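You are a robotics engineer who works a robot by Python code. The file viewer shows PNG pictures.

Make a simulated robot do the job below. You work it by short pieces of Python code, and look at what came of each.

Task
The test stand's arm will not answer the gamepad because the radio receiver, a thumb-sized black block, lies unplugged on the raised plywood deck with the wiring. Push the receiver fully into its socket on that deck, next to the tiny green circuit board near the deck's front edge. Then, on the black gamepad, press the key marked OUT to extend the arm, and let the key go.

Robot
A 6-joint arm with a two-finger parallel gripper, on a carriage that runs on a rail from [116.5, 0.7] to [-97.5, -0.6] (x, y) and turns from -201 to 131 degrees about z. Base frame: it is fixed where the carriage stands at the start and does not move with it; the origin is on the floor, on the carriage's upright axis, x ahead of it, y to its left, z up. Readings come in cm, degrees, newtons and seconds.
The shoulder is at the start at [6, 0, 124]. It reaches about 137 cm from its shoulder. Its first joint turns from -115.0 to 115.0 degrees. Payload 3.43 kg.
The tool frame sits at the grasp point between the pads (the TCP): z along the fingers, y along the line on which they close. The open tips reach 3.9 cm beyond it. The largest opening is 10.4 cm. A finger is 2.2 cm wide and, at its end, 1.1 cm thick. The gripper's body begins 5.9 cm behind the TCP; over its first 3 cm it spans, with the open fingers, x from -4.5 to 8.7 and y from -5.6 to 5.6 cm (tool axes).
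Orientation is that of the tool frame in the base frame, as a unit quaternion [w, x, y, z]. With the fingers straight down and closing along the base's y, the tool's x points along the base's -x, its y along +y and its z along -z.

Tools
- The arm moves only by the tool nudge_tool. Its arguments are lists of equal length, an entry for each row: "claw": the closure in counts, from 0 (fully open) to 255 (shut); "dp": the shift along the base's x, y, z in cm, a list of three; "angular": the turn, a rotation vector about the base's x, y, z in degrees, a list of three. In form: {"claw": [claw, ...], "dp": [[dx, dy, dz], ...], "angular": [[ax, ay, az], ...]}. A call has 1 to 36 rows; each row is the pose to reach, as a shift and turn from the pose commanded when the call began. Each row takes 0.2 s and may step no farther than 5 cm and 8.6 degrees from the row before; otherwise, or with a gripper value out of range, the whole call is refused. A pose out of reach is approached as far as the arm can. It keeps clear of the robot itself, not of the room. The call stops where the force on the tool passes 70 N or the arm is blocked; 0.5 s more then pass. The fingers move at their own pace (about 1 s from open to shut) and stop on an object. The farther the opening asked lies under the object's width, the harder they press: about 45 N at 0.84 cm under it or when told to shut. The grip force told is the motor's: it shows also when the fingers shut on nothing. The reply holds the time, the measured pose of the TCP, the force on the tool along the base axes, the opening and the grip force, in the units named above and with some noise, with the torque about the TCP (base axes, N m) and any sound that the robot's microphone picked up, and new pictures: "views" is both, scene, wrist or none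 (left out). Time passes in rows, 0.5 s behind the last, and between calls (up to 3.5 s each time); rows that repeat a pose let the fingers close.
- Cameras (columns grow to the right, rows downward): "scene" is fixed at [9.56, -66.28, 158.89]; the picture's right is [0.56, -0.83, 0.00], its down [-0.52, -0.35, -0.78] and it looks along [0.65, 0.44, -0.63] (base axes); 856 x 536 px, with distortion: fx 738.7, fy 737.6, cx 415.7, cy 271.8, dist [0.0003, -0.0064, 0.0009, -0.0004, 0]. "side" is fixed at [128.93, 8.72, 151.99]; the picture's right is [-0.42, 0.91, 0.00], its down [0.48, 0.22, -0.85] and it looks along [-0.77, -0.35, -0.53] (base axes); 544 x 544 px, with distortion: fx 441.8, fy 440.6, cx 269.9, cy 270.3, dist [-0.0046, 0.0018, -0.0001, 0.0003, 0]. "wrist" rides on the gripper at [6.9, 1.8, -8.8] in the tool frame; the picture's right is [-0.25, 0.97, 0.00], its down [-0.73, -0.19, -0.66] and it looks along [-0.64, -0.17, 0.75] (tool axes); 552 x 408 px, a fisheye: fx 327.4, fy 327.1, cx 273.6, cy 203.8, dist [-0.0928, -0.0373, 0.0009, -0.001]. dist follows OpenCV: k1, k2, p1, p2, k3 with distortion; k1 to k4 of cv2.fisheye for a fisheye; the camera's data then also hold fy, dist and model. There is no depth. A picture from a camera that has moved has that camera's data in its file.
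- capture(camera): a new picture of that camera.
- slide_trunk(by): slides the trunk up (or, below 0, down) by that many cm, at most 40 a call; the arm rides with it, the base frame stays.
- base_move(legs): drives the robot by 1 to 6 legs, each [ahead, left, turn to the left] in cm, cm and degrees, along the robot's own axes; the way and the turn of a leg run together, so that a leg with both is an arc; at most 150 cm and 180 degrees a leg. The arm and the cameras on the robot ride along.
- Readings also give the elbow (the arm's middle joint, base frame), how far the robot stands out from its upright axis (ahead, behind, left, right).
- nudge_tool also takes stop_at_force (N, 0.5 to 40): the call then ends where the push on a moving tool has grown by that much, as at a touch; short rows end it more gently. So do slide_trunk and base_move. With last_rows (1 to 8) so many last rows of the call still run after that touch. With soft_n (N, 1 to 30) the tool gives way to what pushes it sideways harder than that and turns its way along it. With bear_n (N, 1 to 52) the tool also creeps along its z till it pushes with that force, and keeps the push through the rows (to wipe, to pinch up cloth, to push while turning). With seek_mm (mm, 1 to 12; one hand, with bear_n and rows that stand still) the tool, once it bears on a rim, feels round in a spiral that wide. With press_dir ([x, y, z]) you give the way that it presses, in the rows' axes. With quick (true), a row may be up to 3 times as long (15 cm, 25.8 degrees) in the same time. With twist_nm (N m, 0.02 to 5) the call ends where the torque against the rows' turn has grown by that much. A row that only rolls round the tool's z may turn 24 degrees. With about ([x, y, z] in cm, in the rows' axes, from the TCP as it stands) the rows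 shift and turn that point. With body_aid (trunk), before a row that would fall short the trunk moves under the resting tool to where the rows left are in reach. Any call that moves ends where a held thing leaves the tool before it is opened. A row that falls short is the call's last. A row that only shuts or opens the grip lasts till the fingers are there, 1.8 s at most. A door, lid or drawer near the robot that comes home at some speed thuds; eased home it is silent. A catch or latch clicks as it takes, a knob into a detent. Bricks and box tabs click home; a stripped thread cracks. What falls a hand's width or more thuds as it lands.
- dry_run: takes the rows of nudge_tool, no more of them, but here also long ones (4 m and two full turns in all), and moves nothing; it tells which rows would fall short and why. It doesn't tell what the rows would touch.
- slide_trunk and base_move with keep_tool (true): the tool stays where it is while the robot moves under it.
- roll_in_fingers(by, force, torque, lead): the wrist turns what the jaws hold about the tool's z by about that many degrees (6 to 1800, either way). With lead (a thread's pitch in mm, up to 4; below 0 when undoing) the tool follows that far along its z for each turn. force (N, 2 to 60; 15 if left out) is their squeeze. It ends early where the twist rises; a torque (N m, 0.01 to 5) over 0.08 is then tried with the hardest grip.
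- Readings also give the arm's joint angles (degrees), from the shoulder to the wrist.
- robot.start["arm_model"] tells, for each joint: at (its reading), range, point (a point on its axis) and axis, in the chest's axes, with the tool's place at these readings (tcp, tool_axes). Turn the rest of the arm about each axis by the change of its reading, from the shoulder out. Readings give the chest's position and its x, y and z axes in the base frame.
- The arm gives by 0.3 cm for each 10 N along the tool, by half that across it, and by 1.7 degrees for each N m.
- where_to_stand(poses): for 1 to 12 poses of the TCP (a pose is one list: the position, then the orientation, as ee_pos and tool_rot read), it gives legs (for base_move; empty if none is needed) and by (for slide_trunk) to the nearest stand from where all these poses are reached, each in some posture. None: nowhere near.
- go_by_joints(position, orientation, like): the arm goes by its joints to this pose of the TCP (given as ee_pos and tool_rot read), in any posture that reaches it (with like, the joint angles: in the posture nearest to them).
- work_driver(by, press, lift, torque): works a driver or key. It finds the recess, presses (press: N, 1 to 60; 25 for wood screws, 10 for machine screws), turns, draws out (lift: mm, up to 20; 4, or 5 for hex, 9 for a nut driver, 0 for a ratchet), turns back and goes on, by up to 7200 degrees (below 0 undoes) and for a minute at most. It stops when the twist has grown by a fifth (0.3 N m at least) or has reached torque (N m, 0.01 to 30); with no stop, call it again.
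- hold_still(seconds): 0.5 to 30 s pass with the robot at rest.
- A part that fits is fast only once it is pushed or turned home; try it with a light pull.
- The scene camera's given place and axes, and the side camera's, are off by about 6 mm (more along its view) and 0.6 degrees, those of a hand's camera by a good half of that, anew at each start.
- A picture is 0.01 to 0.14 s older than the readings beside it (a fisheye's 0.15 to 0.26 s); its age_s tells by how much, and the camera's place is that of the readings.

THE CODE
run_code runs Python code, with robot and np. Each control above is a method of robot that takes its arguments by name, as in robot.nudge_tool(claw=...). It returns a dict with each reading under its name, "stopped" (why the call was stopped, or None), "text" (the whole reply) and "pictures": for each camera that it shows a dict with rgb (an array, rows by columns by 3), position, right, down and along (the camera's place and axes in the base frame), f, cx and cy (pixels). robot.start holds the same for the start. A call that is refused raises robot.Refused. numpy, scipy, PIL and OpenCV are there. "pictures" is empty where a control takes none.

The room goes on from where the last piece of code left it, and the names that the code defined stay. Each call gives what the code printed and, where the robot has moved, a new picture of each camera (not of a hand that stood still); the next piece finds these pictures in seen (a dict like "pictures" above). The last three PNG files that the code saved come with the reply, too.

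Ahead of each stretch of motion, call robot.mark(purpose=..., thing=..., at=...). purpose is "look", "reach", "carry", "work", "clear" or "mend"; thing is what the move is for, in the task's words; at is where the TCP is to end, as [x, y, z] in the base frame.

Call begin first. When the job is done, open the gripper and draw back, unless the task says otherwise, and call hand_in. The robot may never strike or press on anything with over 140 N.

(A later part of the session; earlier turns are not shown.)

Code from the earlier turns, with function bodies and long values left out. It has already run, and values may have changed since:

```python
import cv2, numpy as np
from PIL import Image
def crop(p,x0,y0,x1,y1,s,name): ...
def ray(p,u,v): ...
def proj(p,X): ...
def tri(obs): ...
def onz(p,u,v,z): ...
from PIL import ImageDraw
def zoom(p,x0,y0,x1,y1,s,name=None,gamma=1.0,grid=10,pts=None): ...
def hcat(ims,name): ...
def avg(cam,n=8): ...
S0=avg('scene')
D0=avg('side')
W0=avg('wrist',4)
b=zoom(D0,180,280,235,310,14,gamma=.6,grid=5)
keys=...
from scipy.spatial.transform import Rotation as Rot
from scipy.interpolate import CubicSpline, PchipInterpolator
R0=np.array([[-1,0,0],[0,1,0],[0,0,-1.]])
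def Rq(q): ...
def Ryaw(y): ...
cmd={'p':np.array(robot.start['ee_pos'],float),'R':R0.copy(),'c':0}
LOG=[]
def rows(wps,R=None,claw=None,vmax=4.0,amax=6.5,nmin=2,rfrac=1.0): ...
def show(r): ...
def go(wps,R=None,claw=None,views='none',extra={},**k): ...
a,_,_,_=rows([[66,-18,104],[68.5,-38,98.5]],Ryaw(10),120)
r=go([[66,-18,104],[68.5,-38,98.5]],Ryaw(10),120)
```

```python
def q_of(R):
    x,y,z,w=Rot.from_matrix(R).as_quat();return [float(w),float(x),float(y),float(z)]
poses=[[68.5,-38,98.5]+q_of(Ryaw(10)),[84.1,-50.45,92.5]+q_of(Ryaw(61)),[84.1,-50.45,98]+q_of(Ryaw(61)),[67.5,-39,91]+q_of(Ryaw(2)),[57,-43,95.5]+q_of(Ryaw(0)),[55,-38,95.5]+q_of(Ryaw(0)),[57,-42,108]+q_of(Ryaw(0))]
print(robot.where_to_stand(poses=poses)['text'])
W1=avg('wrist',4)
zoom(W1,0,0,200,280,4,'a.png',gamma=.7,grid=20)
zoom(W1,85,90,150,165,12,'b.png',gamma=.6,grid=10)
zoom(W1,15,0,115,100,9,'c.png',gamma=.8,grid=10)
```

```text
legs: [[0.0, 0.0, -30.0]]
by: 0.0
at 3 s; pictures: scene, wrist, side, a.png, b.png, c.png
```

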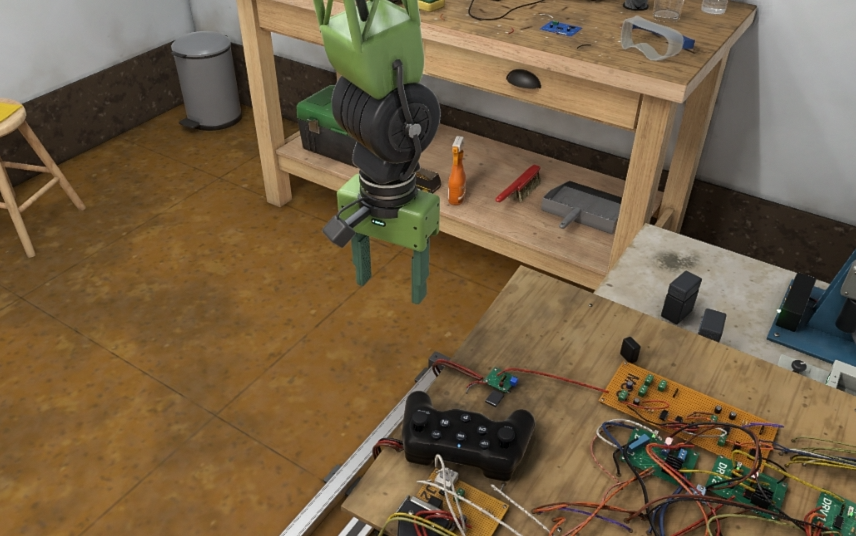

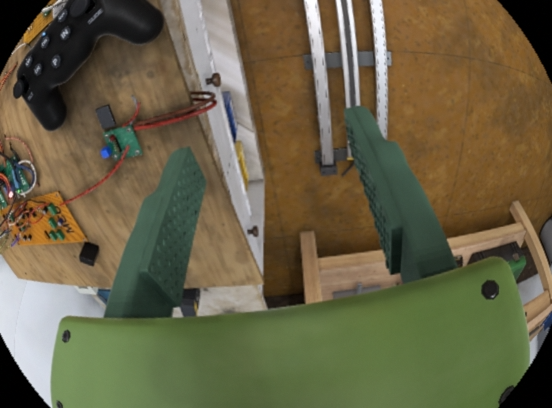

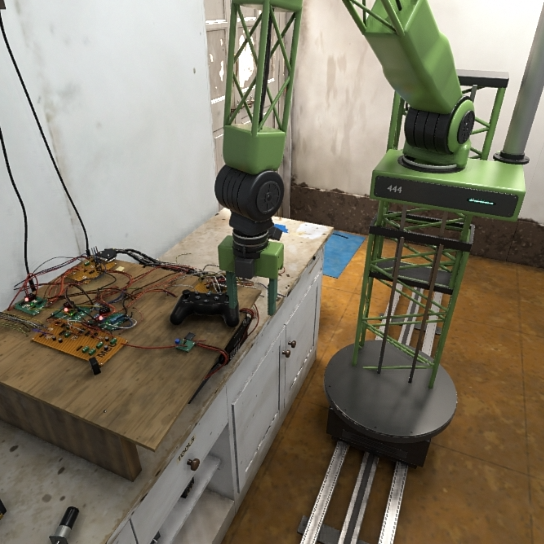

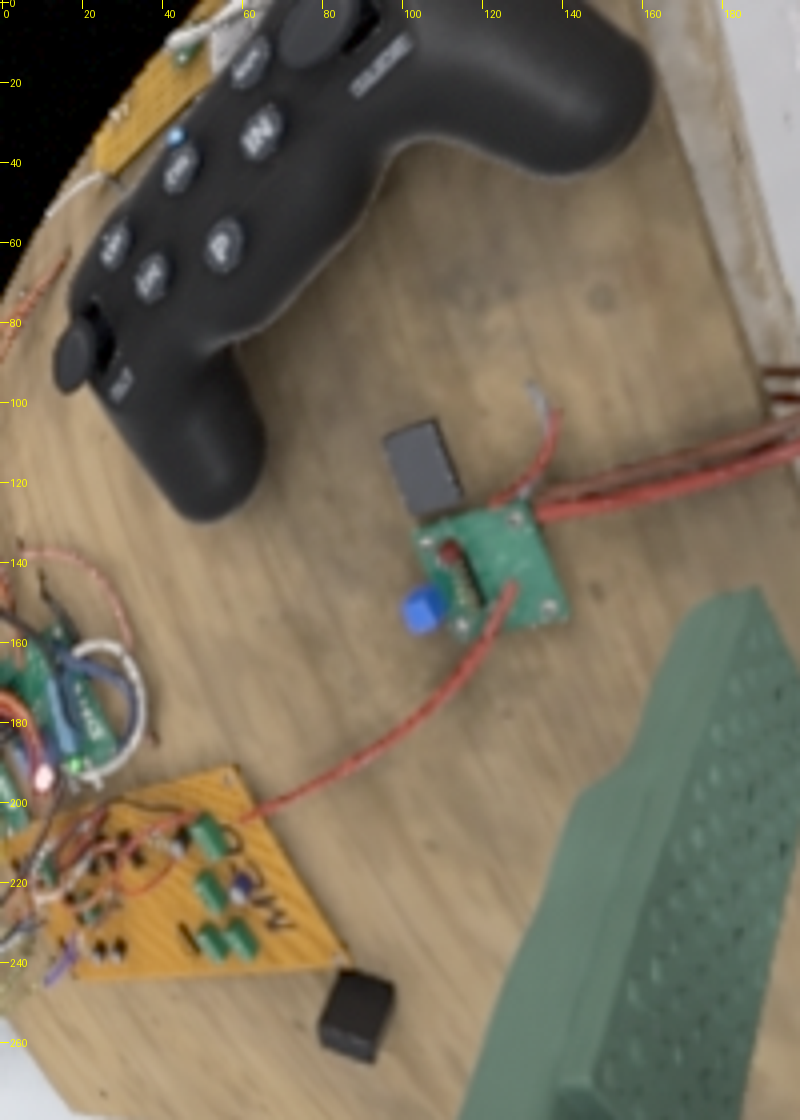

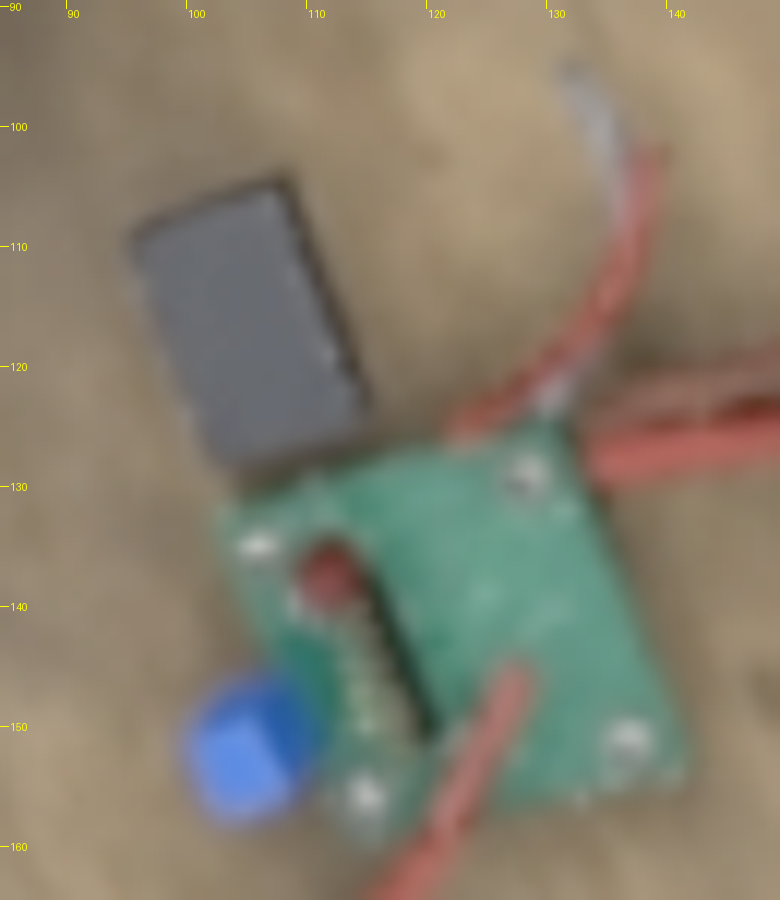

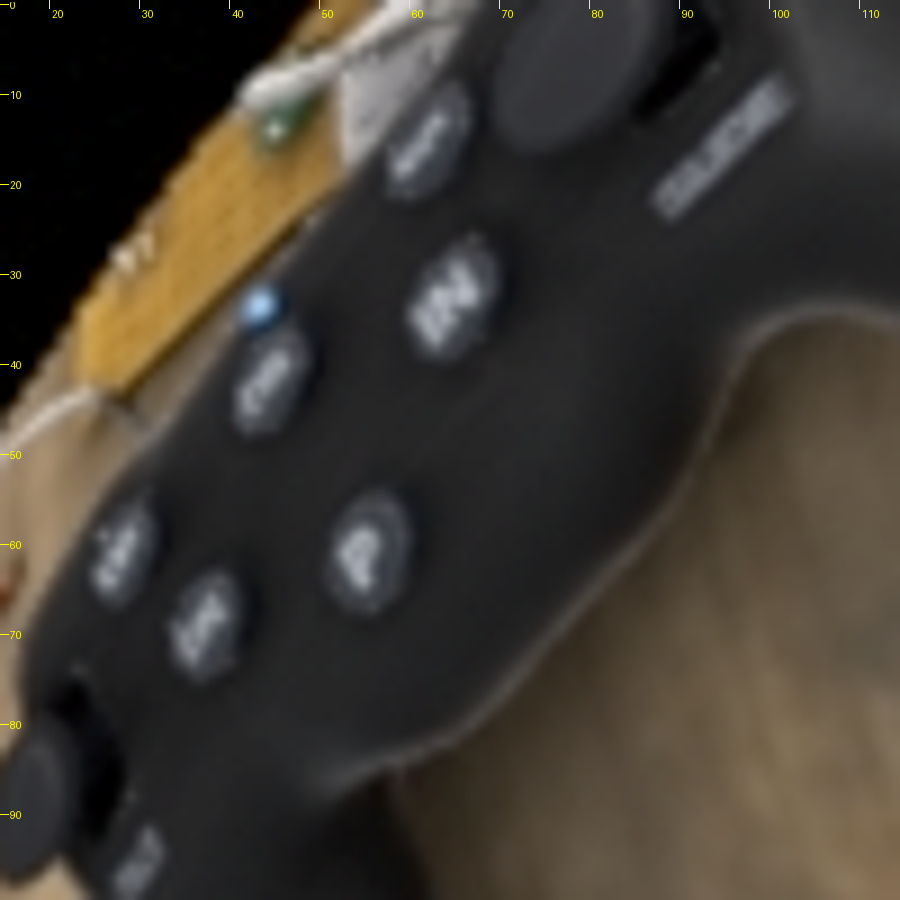

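```python
robot.mark(purpose='reach',thing='radio receiver',at=[66.5,-23.5,102.3])
r=robot.base_move(legs=[[0,0,-30]],keep_tool=True)
print(r['text'])
def sync(r):
    cmd['p']=np.array(r['ee_pos'],float);cmd['R']=Rq(r['tool_rot'])
sync(r);cmd['c']=90
a,_,_,_=rows([[68.5,-38,98.5]],Ryaw(10),130)
print(len(a['dp']),robot.dry_run(**a)['text'])
```

```text
time_s: 7.9
ee_pos: [66.87, -22.98, 102.34]
tool_rot: [-0.003, -0.066, 0.998, 0.001]
force: [-0.2, 0.0, -0.9]
moment: [-0.01, 0.04, -0.01]
grip_width: 6.74
grasp_force: 0.1
joint angles: [-11.6, 46.2, 0.0, 124.8, -0.9, 9.3, -24.7]
elbow: [55.7, -19.19, 168.66]
trunk travel left (down, up): [-85.5, 13.5]
robot x, y, heading: [-0.1, 0.46, -29.5]
stands out: [127.7, 111.2, 81.2, 71.7]
chest position: [-0.01, 0.04, 124.01]
chest axes: [[0.8698, -0.4933, -0.0001], [0.4933, 0.8698, 0.0], [0.0001, -0.0001, 1.0]]
6 every row is in reach
at 8 s; pictures: scene, wrist, side
```

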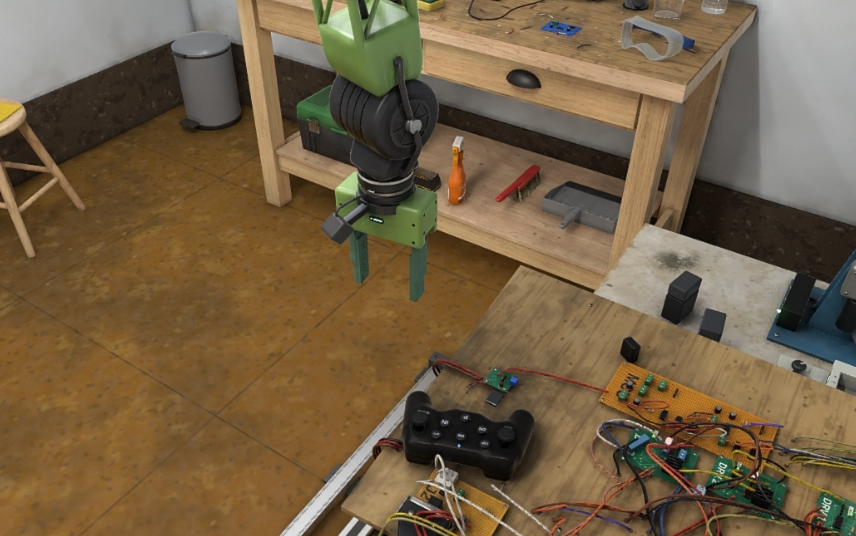

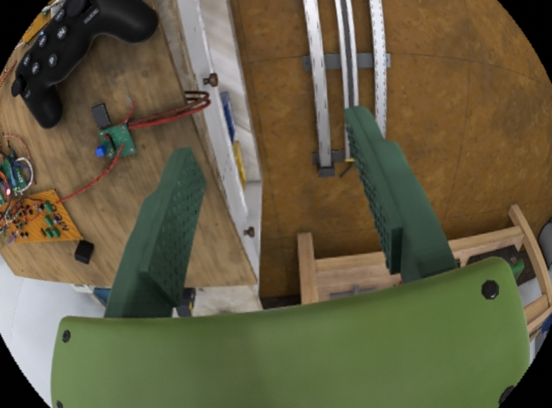

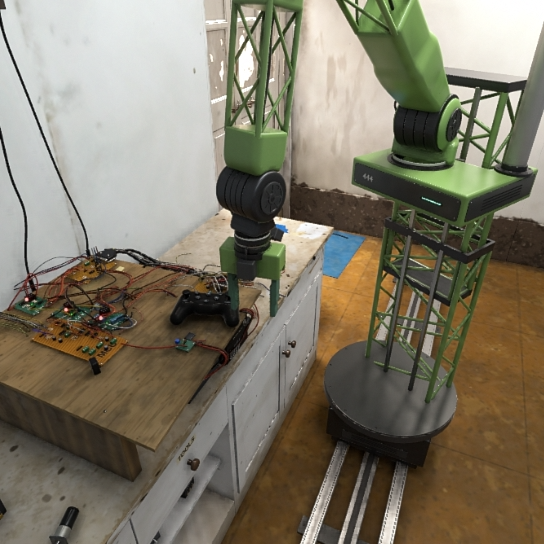

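```python
W2=avg('wrist',4)
robot.mark(purpose='reach',thing='radio receiver',at=[69,-38,97])
r=go([[69,-38,97]],Ryaw(16),130,vmax=3.5)
W3=avg('wrist',6);S3=avg('scene',4);D3=avg('side',4)
uv=proj(W3,[67.5,-39.07,87.7])[0];print(uv)
u,v=uv.astype(int)
zoom(W3,max(u-70,0),max(v-50,0),u+70,v+90,7,'a.png',gamma=.6,grid=10)
```

```text
t 9.8 pos [68.89, -37.83, 96.9] yaw,p,r [16.1  -0.03 -0.23] F [-0.7, -0.1, -0.4] M [0.0, 0.01, 0.03] w 5.15 gf 0.1 stopped None
[252.12  68.38]
at 10 s; pictures: scene, wrist, side, a.png
```

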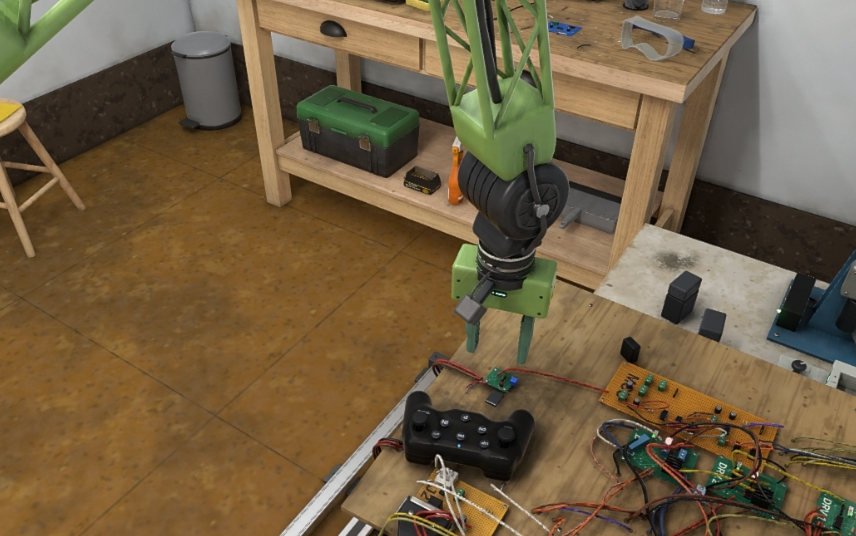

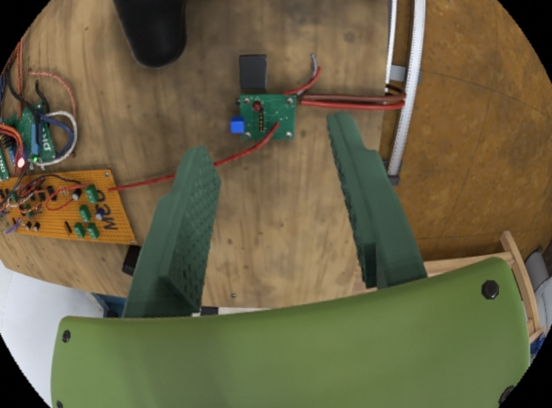

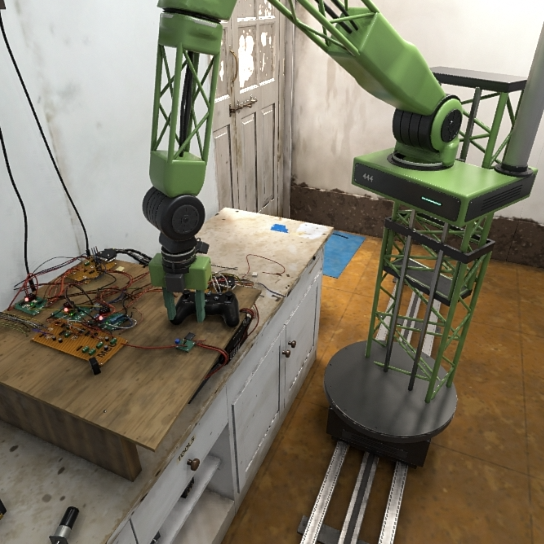

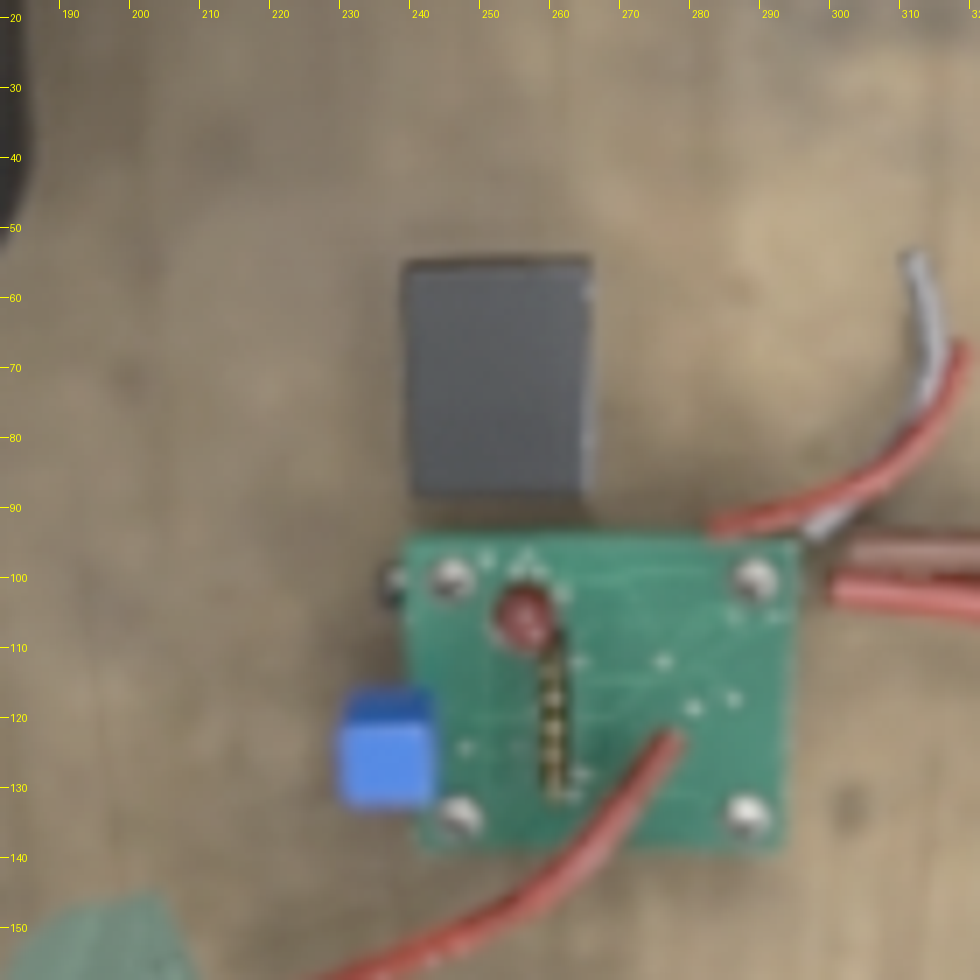

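```python
def sync(r,c=None):
    cmd['p']=np.array(r['ee_pos'],float);cmd['R']=Rq(r['tool_rot'])
a,_,_,_=rows([[84.1,-50.45,96]],Ryaw(61),165)
d=robot.dry_run(**a)['text'];print(d)
if 'every row' in d:
    robot.mark(purpose='reach',thing='radio receiver',at=[84.1,-50.45,96])
    r=go([[78,-45.5,97],[84.1,-50.45,96]],Ryaw(61),165,vmax=3.5)
    W4=avg('wrist',6);S4=avg('scene',4);D4=avg('side',4)
    uv=proj(W4,[84.1,-50.45,89])[0];print(uv)
    u,v=uv.astype(int)
    zoom(W4,max(u-70,0),max(v-60,0),u+70,v+70,7,'a.png',gamma=.5,grid=10)
```

```text
every row is in reach
t 12.4 pos [83.99, -50.32, 95.91] yaw,p,r [61.08 -0.06 -0.1 ] F [0.4, -0.1, -0.4] M [0.0, -0.01, -0.02] w 3.76 gf 0.1 stopped None
[272.52 110.97]
at 12 s; pictures: scene, wrist, side, a.png
```

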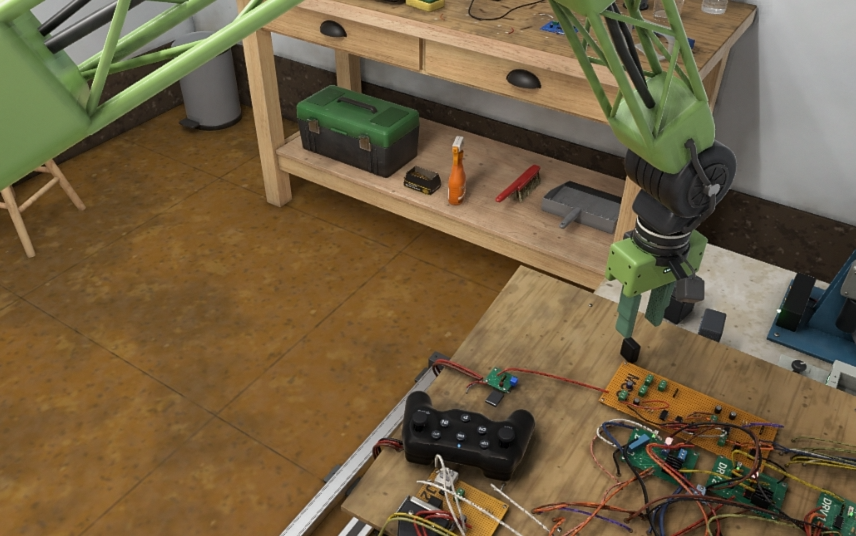

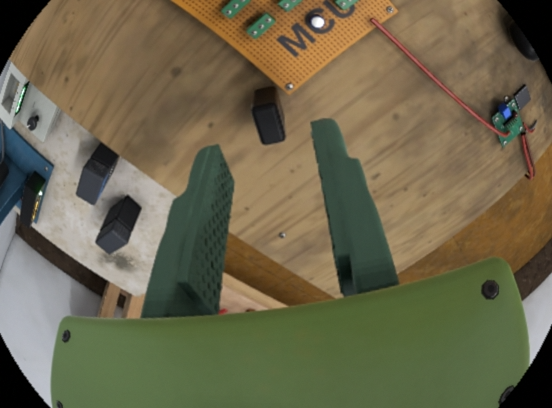

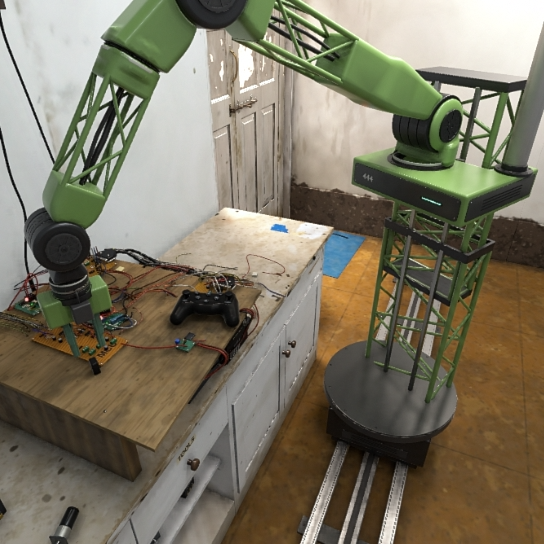

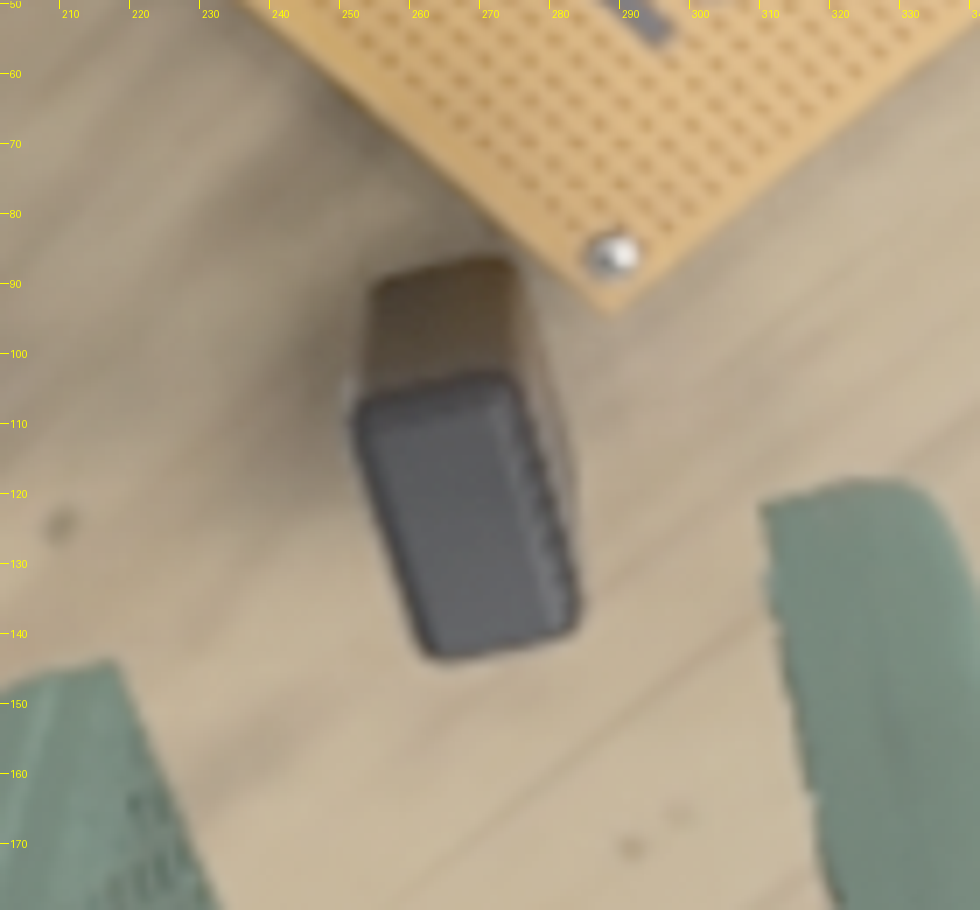

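```python
feat={'mcu1':[82.49,-50.65,87.89],'mcu2':[74.78,-50.65,87.87],'ds':[91.36,-41.81,87.42]}
for n,uv in {'g1':(246,100.3),'g2':(289.3,100.5),'g3':(288.3,134.2),'g4':(247.3,134.5)}.items():
    feat[n]=onz(W3,*uv,88.2)
feat['blue']=onz(W3,236.7,126.5,89.0)
views={'S':S0,'D':D0,'W1':W1,'W2':W2,'W3':W3,'W4':W4}
def sheet(views,feat,name,h=9,s=9,ctr=None):
    o=Image.new('RGB',(len(feat)*(2*h+1)*s,len(views)*(2*h+1)*s))
    for i,(vn,p) in enumerate(views.items()):
        for j,(fn,X) in enumerate(feat.items()):
            uv=proj(p,X)[0];u,v=np.round(uv).astype(int);H,W=p['rgb'].shape[:2]
            if not(h<=u<W-h and h<=v<H-h):continue
            im=zoom(p,u-h,v-h,u+h+1,v+h+1,s,gamma=.8,grid=0,pts=[uv])
            ImageDraw.Draw(im).text((2,2),f'{vn} {fn} {u},{v}',fill=(255,255,0))
            o.paste(im,(j*(2*h+1)*s,i*(2*h+1)*s))
    o.save(name)
sheet(views,feat,'a.png')
```

```text
at 12 s; pictures: a.png
```

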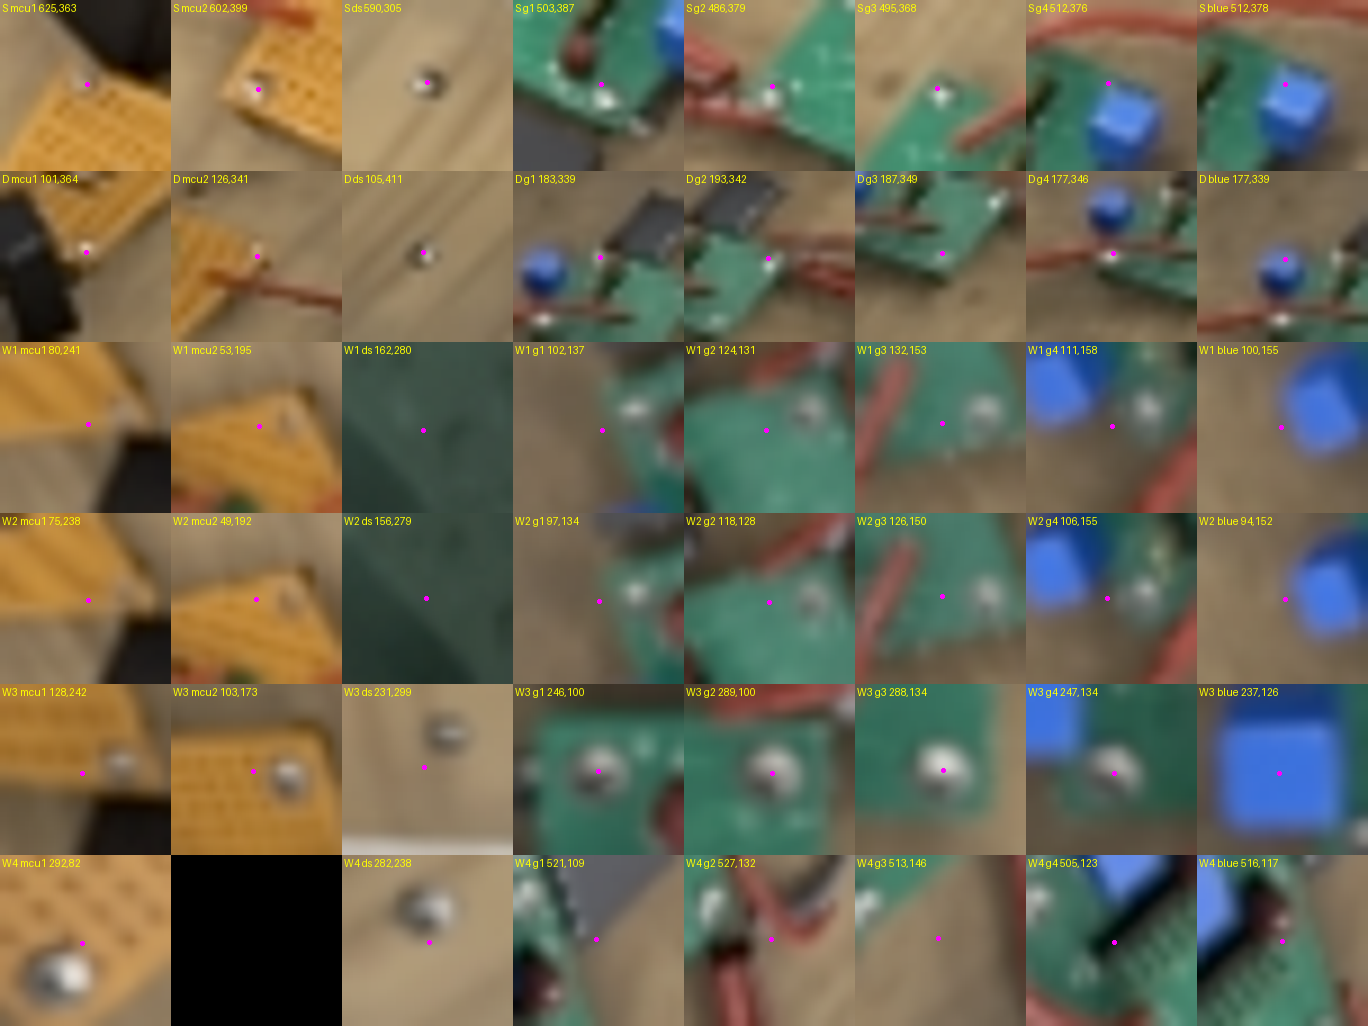

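```python
from scipy.optimize import least_squares
obs={'S':dict(mcu1=(624.7,362.8),mcu2=(602,399.3),ds=(590.2,304.8),g1=(503.7,388.7),g2=(486.05,380.4),g3=(495,369.2),blue=(513,379.5),kP=(465,417),kIN=(444.3,421.7),kDN=(481.7,428.7),kd=(435.5,433.5),ke=(460.3,435.3),kf=(483.7,443),led=(458.4,445.2)),
'D':dict(mcu1=(101.05,363.2),mcu2=(126,340.3),ds=(104.4,411),g1=(183,339),g2=(192.8,343),g4=(177,346),blue=(176.8,340),kP=(205.5,300.3),kIN=(216,297),kDN=(197.3,296.7),kd=(220,293.5),ke=(208,293)),
'W1':dict(mcu1=(84.3,239.4),mcu2=(56.8,194.3),g1=(106.05,135.2),g2=(128.4,129.2),g3=(136.9,151.2),g4=(115.05,155.9),blue=(104.4,153.9),kP=(54.5,61),kIN=(64,33),kDN=(36.7,69),kd=(61,15.3),ke=(43.8,42),kf=(27.5,61),led=(43.2,33.3)),
'W2':dict(mcu1=(79.5,237.4),mcu2=(52.8,192.05),g1=(101.05,133.5),g2=(122.6,128.2),g3=(131.2,149.7),g4=(109.7,154.4),blue=(99.05,152.2)),
'W3':dict(mcu1=(131.8,241.5),mcu2=(106.4,174.05),ds=(233.05,295.05),g1=(246.3,100.3),g2=(289.3,100.4),g3=(288.3,134.2),g4=(247.2,134.3),blue=(236.7,126.5)),
'W4':dict(mcu1=(288.9,86.05),ds=(282.2,234.7),g1=(513.05,103.7),g2=(520.6,128.05),g3=(504.6,142.05),g4=(496.8,118.5))}
zoom(W4,360,0,410,40,12,'a.png',grid=5)
def adj(p,d):
    q=dict(p);C=np.stack([p['right'],p['down'],p['along']],1)
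    q['position']=p['position']+C@d[:3];C=C@Rot.from_rotvec(d[3:],degrees=True).as_matrix()
    q['right'],q['down'],q['along']=C.T;return q
def bundle(views,obs):
    names=sorted({k for o in obs.values() for k in o});wn=[v for v in obs if v[0]=='W']
    X0=np.array([tri([(views[v],*o[n]) for v,o in obs.items() if n in o])[0] for n in names])
    def unpack(x):
        cams={'S':adj(views['S'],x[0:6]),'D':adj(views['D'],x[6:12])}
        for i,v in enumerate(wn): cams[v]=adj(adj(views[v],x[12:18]),x[18+6*i:24+6*i])
        return cams,dict(zip(names,x[18+6*len(wn):].reshape(-1,3)))
    def res(x):
        cams,X=unpack(x);r=[]
        for v,o in obs.items():
            r.append(((proj(cams[v],[X[n] for n in o])-np.array(list(o.values())))/0.5).ravel())
        r+= [x[0:12]/np.array([.4,.4,.6,.4,.4,.4]*2),x[12:18]/np.array([.22,.22,.3,.25,.25,.25]),x[18:18+6*len(wn)]/np.array([.04,.04,.04,.1,.1,.1]*len(wn))]
        return np.concatenate(r)
    s=least_squares(res,np.r_[np.zeros(18+6*len(wn)),X0.ravel()],loss='soft_l1',f_scale=2)
    cams,X=unpack(s.x);cov=np.linalg.inv(s.jac.T@s.jac)
    print('S',s.x[:6],'D',s.x[6:12],'W',s.x[12:18],'sd',np.sqrt(np.diag(cov))[12:18])
    for v,o in obs.items(): print(v,'rms',np.sqrt(np.mean((proj(cams[v],[X[n] for n in o])-np.array(list(o.values())))**2)).round(2))
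    return cams,X,s.x
cams,X,xs=bundle(views,obs)
for n in X: print(n,X[n])
print([robot.capture(camera='wrist')['pictures']['wrist']['position'] for i in range(4)])
```

```text
S [ 0.23 -0.07  0.29 -0.16 -0.14 -0.12] D [ 0.02  0.1   0.39 -0.25 -0.07 -0.18] W [ 0.02 -0.07 -0.27 -0.22 -0.01  0.33] sd [0.13 0.19 0.22 0.2  0.15 0.17]
S rms 0.13
D rms 0.22
W1 rms 0.15
W2 rms 0.24
W3 rms 0.25
W4 rms 0.18
blue [ 70.97 -39.94  88.31]
ds [ 91.54 -41.66  86.93]
g1 [ 69.5  -39.42  87.55]
g2 [ 69.5  -36.81  87.56]
g3 [ 71.9  -36.78  87.53]
g4 [ 71.9  -39.38  87.55]
kDN [ 59.26 -41.86  91.68]
kIN [ 57.7  -37.76  91.7 ]
kP [ 59.68 -39.38  91.66]
kd [ 55.72 -37.87  91.68]
ke [ 57.09 -40.34  91.71]
kf [ 57.65 -43.08  91.7 ]
led [ 56.06 -40.72  91.27]
mcu1 [ 82.73 -50.49  87.48]
mcu2 [ 74.97 -50.57  87.51]
[array([ 79.15, -55.57, 104.55]), array([ 79.15, -55.57, 104.55]), array([ 79.15, -55.57, 104.55]), array([ 79.15, -55.57, 104.55])]
at 12 s; pictures: a.png
```

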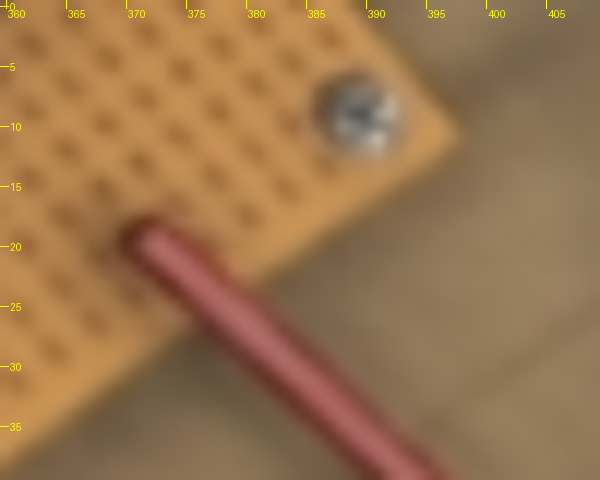

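```python
obs['W4']['mcu2']=(389.2,8.9)
ims=[]
for p,pts in [(W0,[(161,151),(380,97)]),(W1,[(189,146),(345,108)]),(W3,[(204,145),(326,114)]),(W4,[(218,144),(310,121)])]:
    col=Image.new('RGB',(360,720))
    for i,(u,v) in enumerate(pts): col.paste(zoom(p,u-20,v-15,u+20,v+25,9,grid=5),(0,360*i))
    ims.append(col)
hcat(ims,'a.png')
r4=LOG[-1];R4=Rq(r4['tool_rot']);p4=np.array(r4['ee_pos'])
tips=[p4+R4@np.array([x,y*(3.76/2+t),3.9]) for x in(-1.1,1.1) for y in(-1,1) for t in (0,1.1)]
S4c=adj(S4,xs[:6]);D4c=adj(D4,xs[6:12])
hcat([zoom(S4,605,295,680,370,10,pts=proj(S4c,tips),gamma=.7),zoom(D4,60,325,120,385,12,pts=proj(D4c,tips),gamma=.6)],'b.png')
zoom(W4,180,80,360,200,7,'c.png',pts=proj(cams['W4'],tips),gamma=.7)
```

```text
at 12 s; pictures: a.png, b.png, c.png
```

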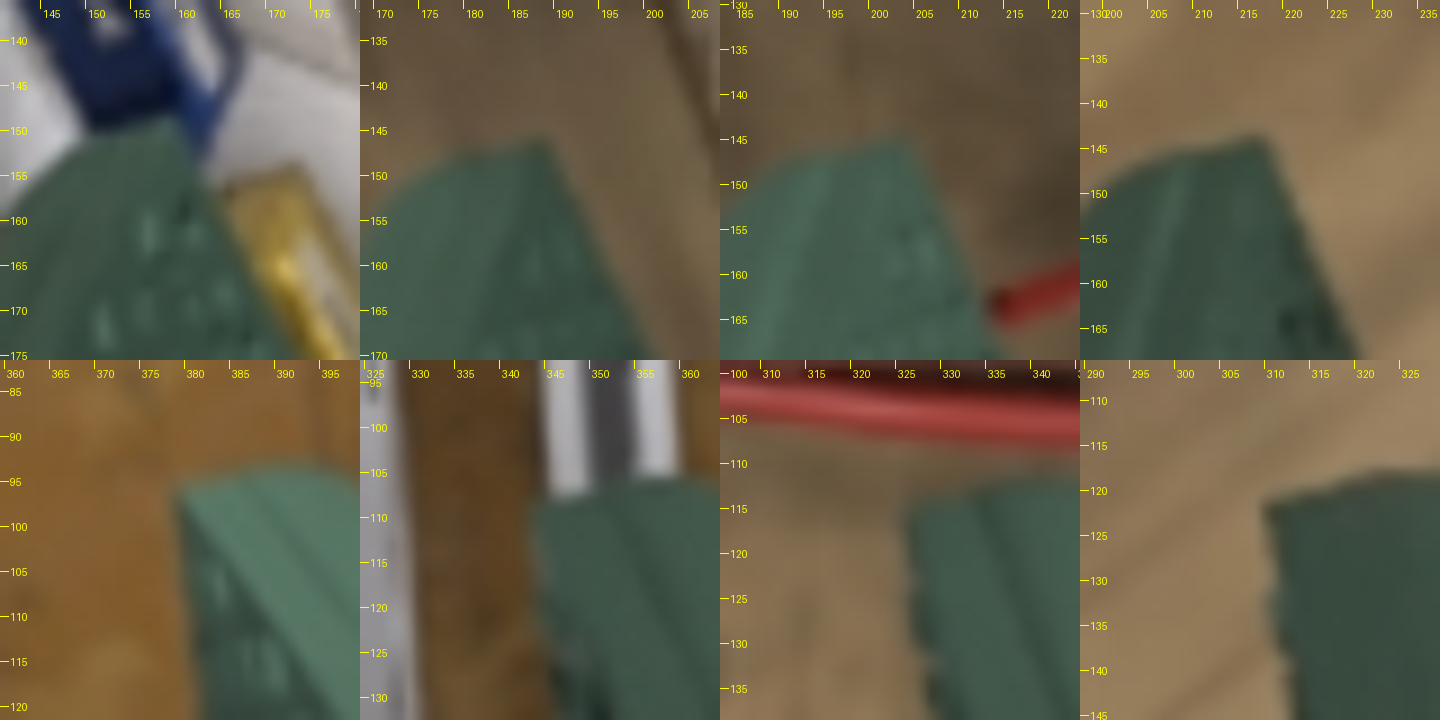

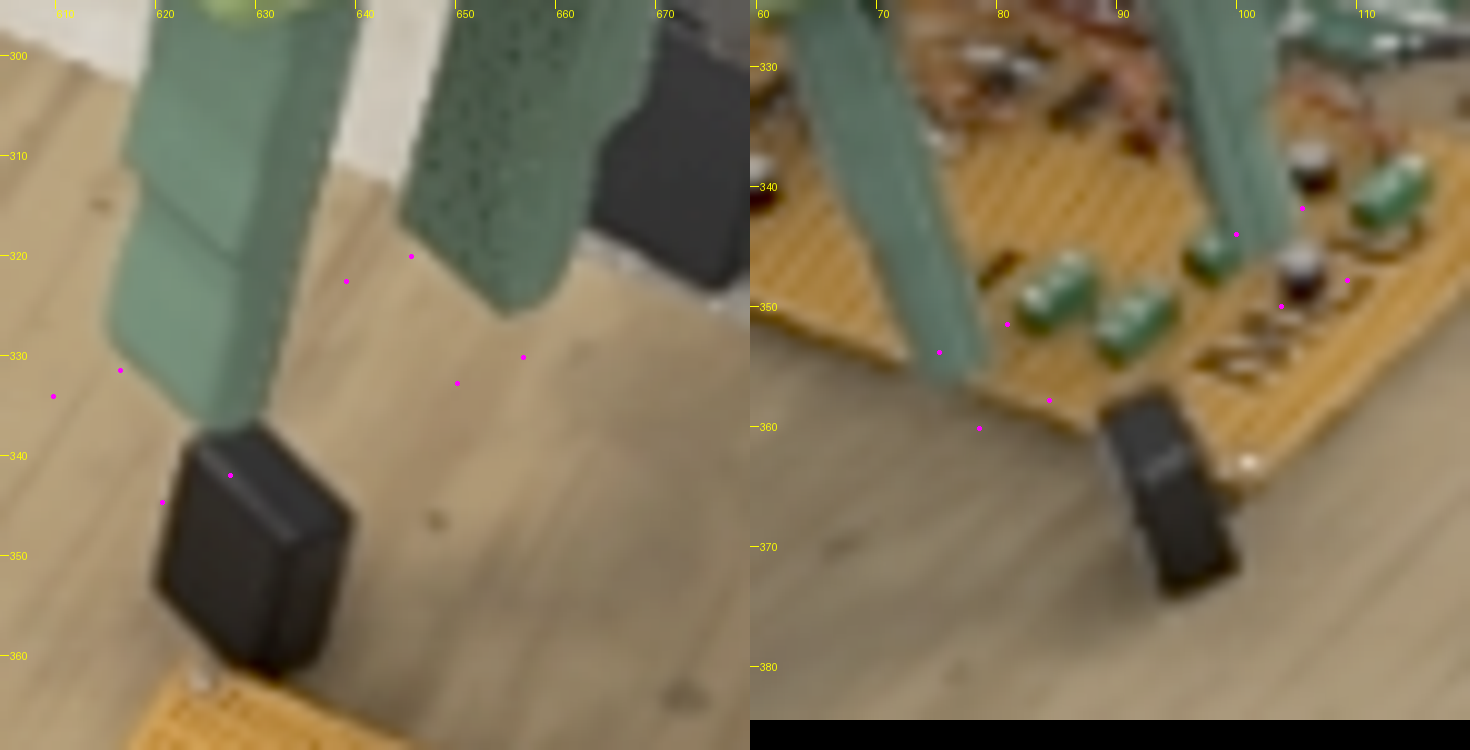

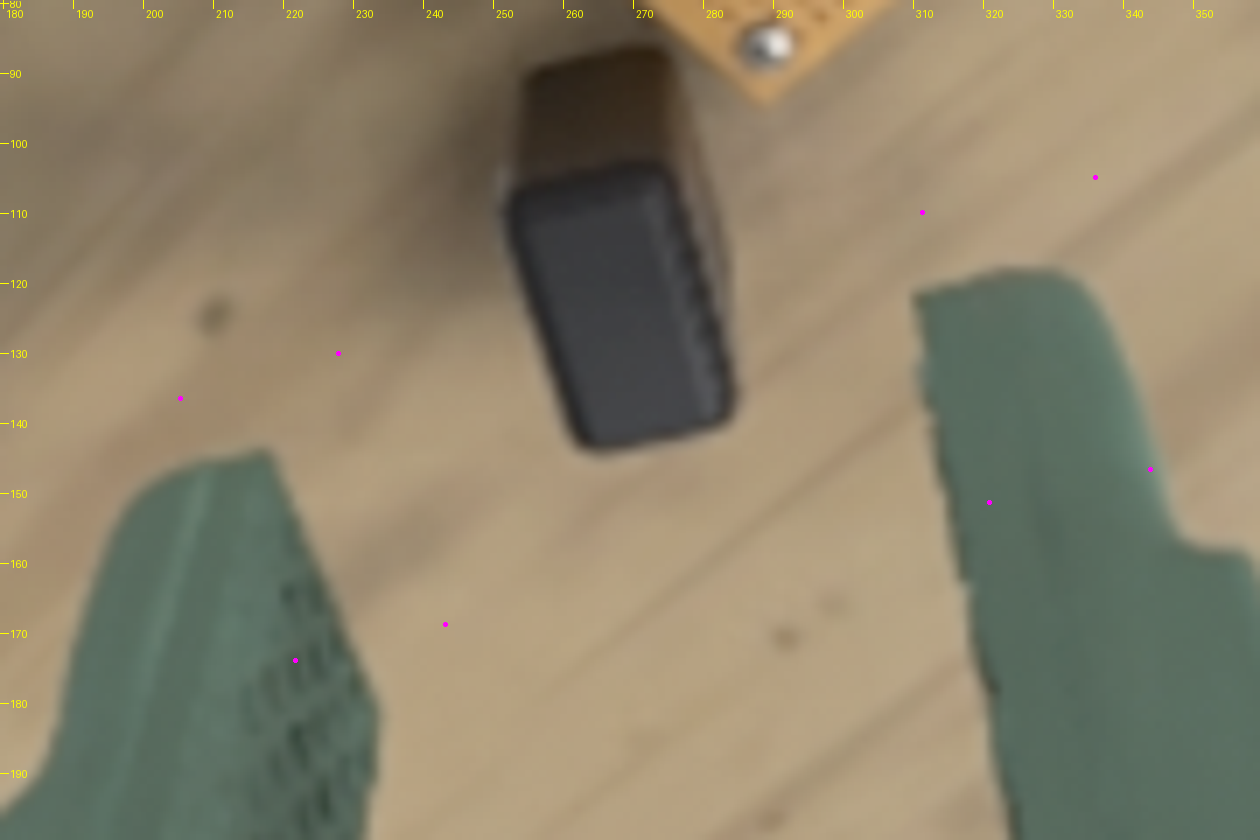

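```python
TIP={'W0':(W0,robot.start,10.39,(159.3,148.2),(379,95.7)),'W1':(W1,LOG[0],6.74,(189.3,145.4),(343.7,108.5)),'W3':(W3,LOG[1],5.15,(204,144.3),(326,114.8)),'W4':(W4,LOG[2],3.76,(218,143.3),(309.8,121.2))}
def intool(p,r):
    R=Rq(r['tool_rot']);t=np.array(r['ee_pos']);q=dict(p)
    q['position']=R.T@(p['position']-t)
    for k in('right','down','along'):q[k]=R.T@p[k]
    return q
for k,(p,r,w,l,rr) in TIP.items():
    q=intool(p,r);print(k,q['position'],q['right'].round(4),q['along'])
WT=intool(W4,LOG[2])
for d in (np.zeros(6),xs[12:18]):
    c=adj(WT,d)
    def res(x):
        o=[]
        for k,(p,r,w,l,rr) in TIP.items():
            o+=list((proj(c,[[x[0],x[1]-w/2-x[3],x[2]],[x[0],x[1]+w/2+x[3],x[2]]])-np.array([l,rr])).ravel())
        return o
    s=least_squares(res,[1.1,0,3.9,0]);print(s.x,np.array(s.fun))
print(LOG[2]['text'])
```

```text
W0 [ 6.76  1.74 -8.69] [-0.25  0.97 -0.  ] [-0.64 -0.16  0.75]
W1 [ 6.86  1.71 -8.74] [-0.25  0.97 -0.  ] [-0.63 -0.16  0.76]
W3 [ 6.67  1.78 -8.72] [-0.25  0.97 -0.  ] [-0.64 -0.17  0.75]
W4 [ 6.94  1.68 -8.64] [-0.25  0.97 -0.  ] [-0.64 -0.17  0.75]
[ 0.27 -0.54  4.91  0.4 ] [-0.41  6.8   0.2   7.75  0.44  0.31 -1.37  1.2   0.24 -2.71 -0.28 -1.96
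 -0.61 -5.31  1.26 -5.43]
[ 0.43 -0.46  4.72  0.4 ] [-0.27  7.35  0.09  7.19  0.55  0.7  -1.44  0.82  0.34 -2.39 -0.33 -2.25
 -0.52 -5.06  1.23 -5.65]
time_s: 12.4
ee_pos: [83.99, -50.32, 95.91]
tool_rot: [0.0, -0.508, 0.861, -0.001]
force: [0.4, -0.1, -0.4]
moment: [0.0, -0.01, -0.02]
grip_width: 3.76
grasp_force: 0.1
joint angles: [1.5, 61.2, 0.0, 85.3, 0.0, 33.5, -92.0]
elbow: [59.1, -35.34, 153.37]
joints allow a turn about the tool's z of: [260.0, -80.0]
trunk travel left (down, up): [-85.5, 13.5]
robot x, y, heading: [-0.1, 0.46, -29.4]
stands out: [127.7, 111.2, 81.2, 71.7]
chest position: [-0.0, 0.05, 124.01]
chest axes: [[0.87, -0.493, -0.0001], [0.493, 0.87, 0.0], [0.0001, 0.0, 1.0]]
at 12 s; pictures: none, as the robot has not moved
```

```python
WT=dict(WT);WT['position']=np.array([6.9,1.8,-8.8])
Rm=np.mean([np.stack([intool(p,r)[k] for k in('right','down','along')],1) for p,r,*_ in TIP.values()],0);Rm=Rot.from_matrix(Rm).as_matrix()
WT['right'],WT['down'],WT['along']=Rm.T
def onx(c,u,v,x):
    o,d=ray(c,u,v);return o+d*(x-o[0])/d[0]
for d in (np.zeros(6),xs[12:18]):
    c=adj(WT,d)
    for k,(p,r,w,l,rr) in TIP.items():
        a,b=onx(c,*l,1.1),onx(c,*rr,1.1);print(k,w,a,b,'gap',(b-a)[1].round(2),'mid',((a+b)/2).round(2))
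    print('far corner W4',onx(c,233.8,181.5,-1.1))
# fixed cameras: tips in the tool frame
for s,dd in [((615,329),(104,347.5)),((644.5,316.5),(79.5,356)),((629.5,337),(96,341))]:
    Xw,e=tri([(S4c,*s),(D4c,*dd)]);print(R4.T@(Xw-p4),e)
hcat([zoom(S0,90,40,210,160,6,gamma=.7),zoom(S3,445,280,565,400,6,gamma=.7)],'a.png')
```

```text
W0 10.39 [ 1.1  -5.18  3.63] [1.1  4.97 3.75] gap 10.14 mid [ 1.1  -0.11  3.69]
W1 6.74 [ 1.1  -3.42  2.99] [1.1  3.23 3.06] gap 6.65 mid [ 1.1  -0.1   3.02]
W3 5.15 [ 1.1  -2.67  2.71] [1.1  2.44 2.79] gap 5.11 mid [ 1.1  -0.11  2.75]
W4 3.76 [ 1.1  -2.    2.46] [1.1  1.76 2.52] gap 3.76 mid [ 1.1  -0.12  2.49]
far corner W4 [-1.1  -2.09  2.73]
W0 10.39 [ 1.1  -5.33  3.86] [1.1  5.12 3.85] gap 10.45 mid [ 1.1  -0.1   3.86]
W1 6.74 [ 1.1  -3.51  3.18] [1.1  3.34 3.18] gap 6.85 mid [ 1.1  -0.08  3.18]
W3 5.15 [ 1.1  -2.73  2.89] [1.1  2.54 2.91] gap 5.27 mid [ 1.1 -0.1  2.9]
W4 3.76 [ 1.1  -2.04  2.63] [1.1  1.83 2.64] gap 3.87 mid [ 1.1  -0.1   2.64]
far corner W4 [-1.1  -2.11  2.8 ]
[-1.13  2.12  3.35] [0.1, 0.1]
[-1.07 -2.59  3.05] [0.04, 0.04]
[1.17 1.51 3.02] [0.25, 0.25]
at 12 s; pictures: a.png
```

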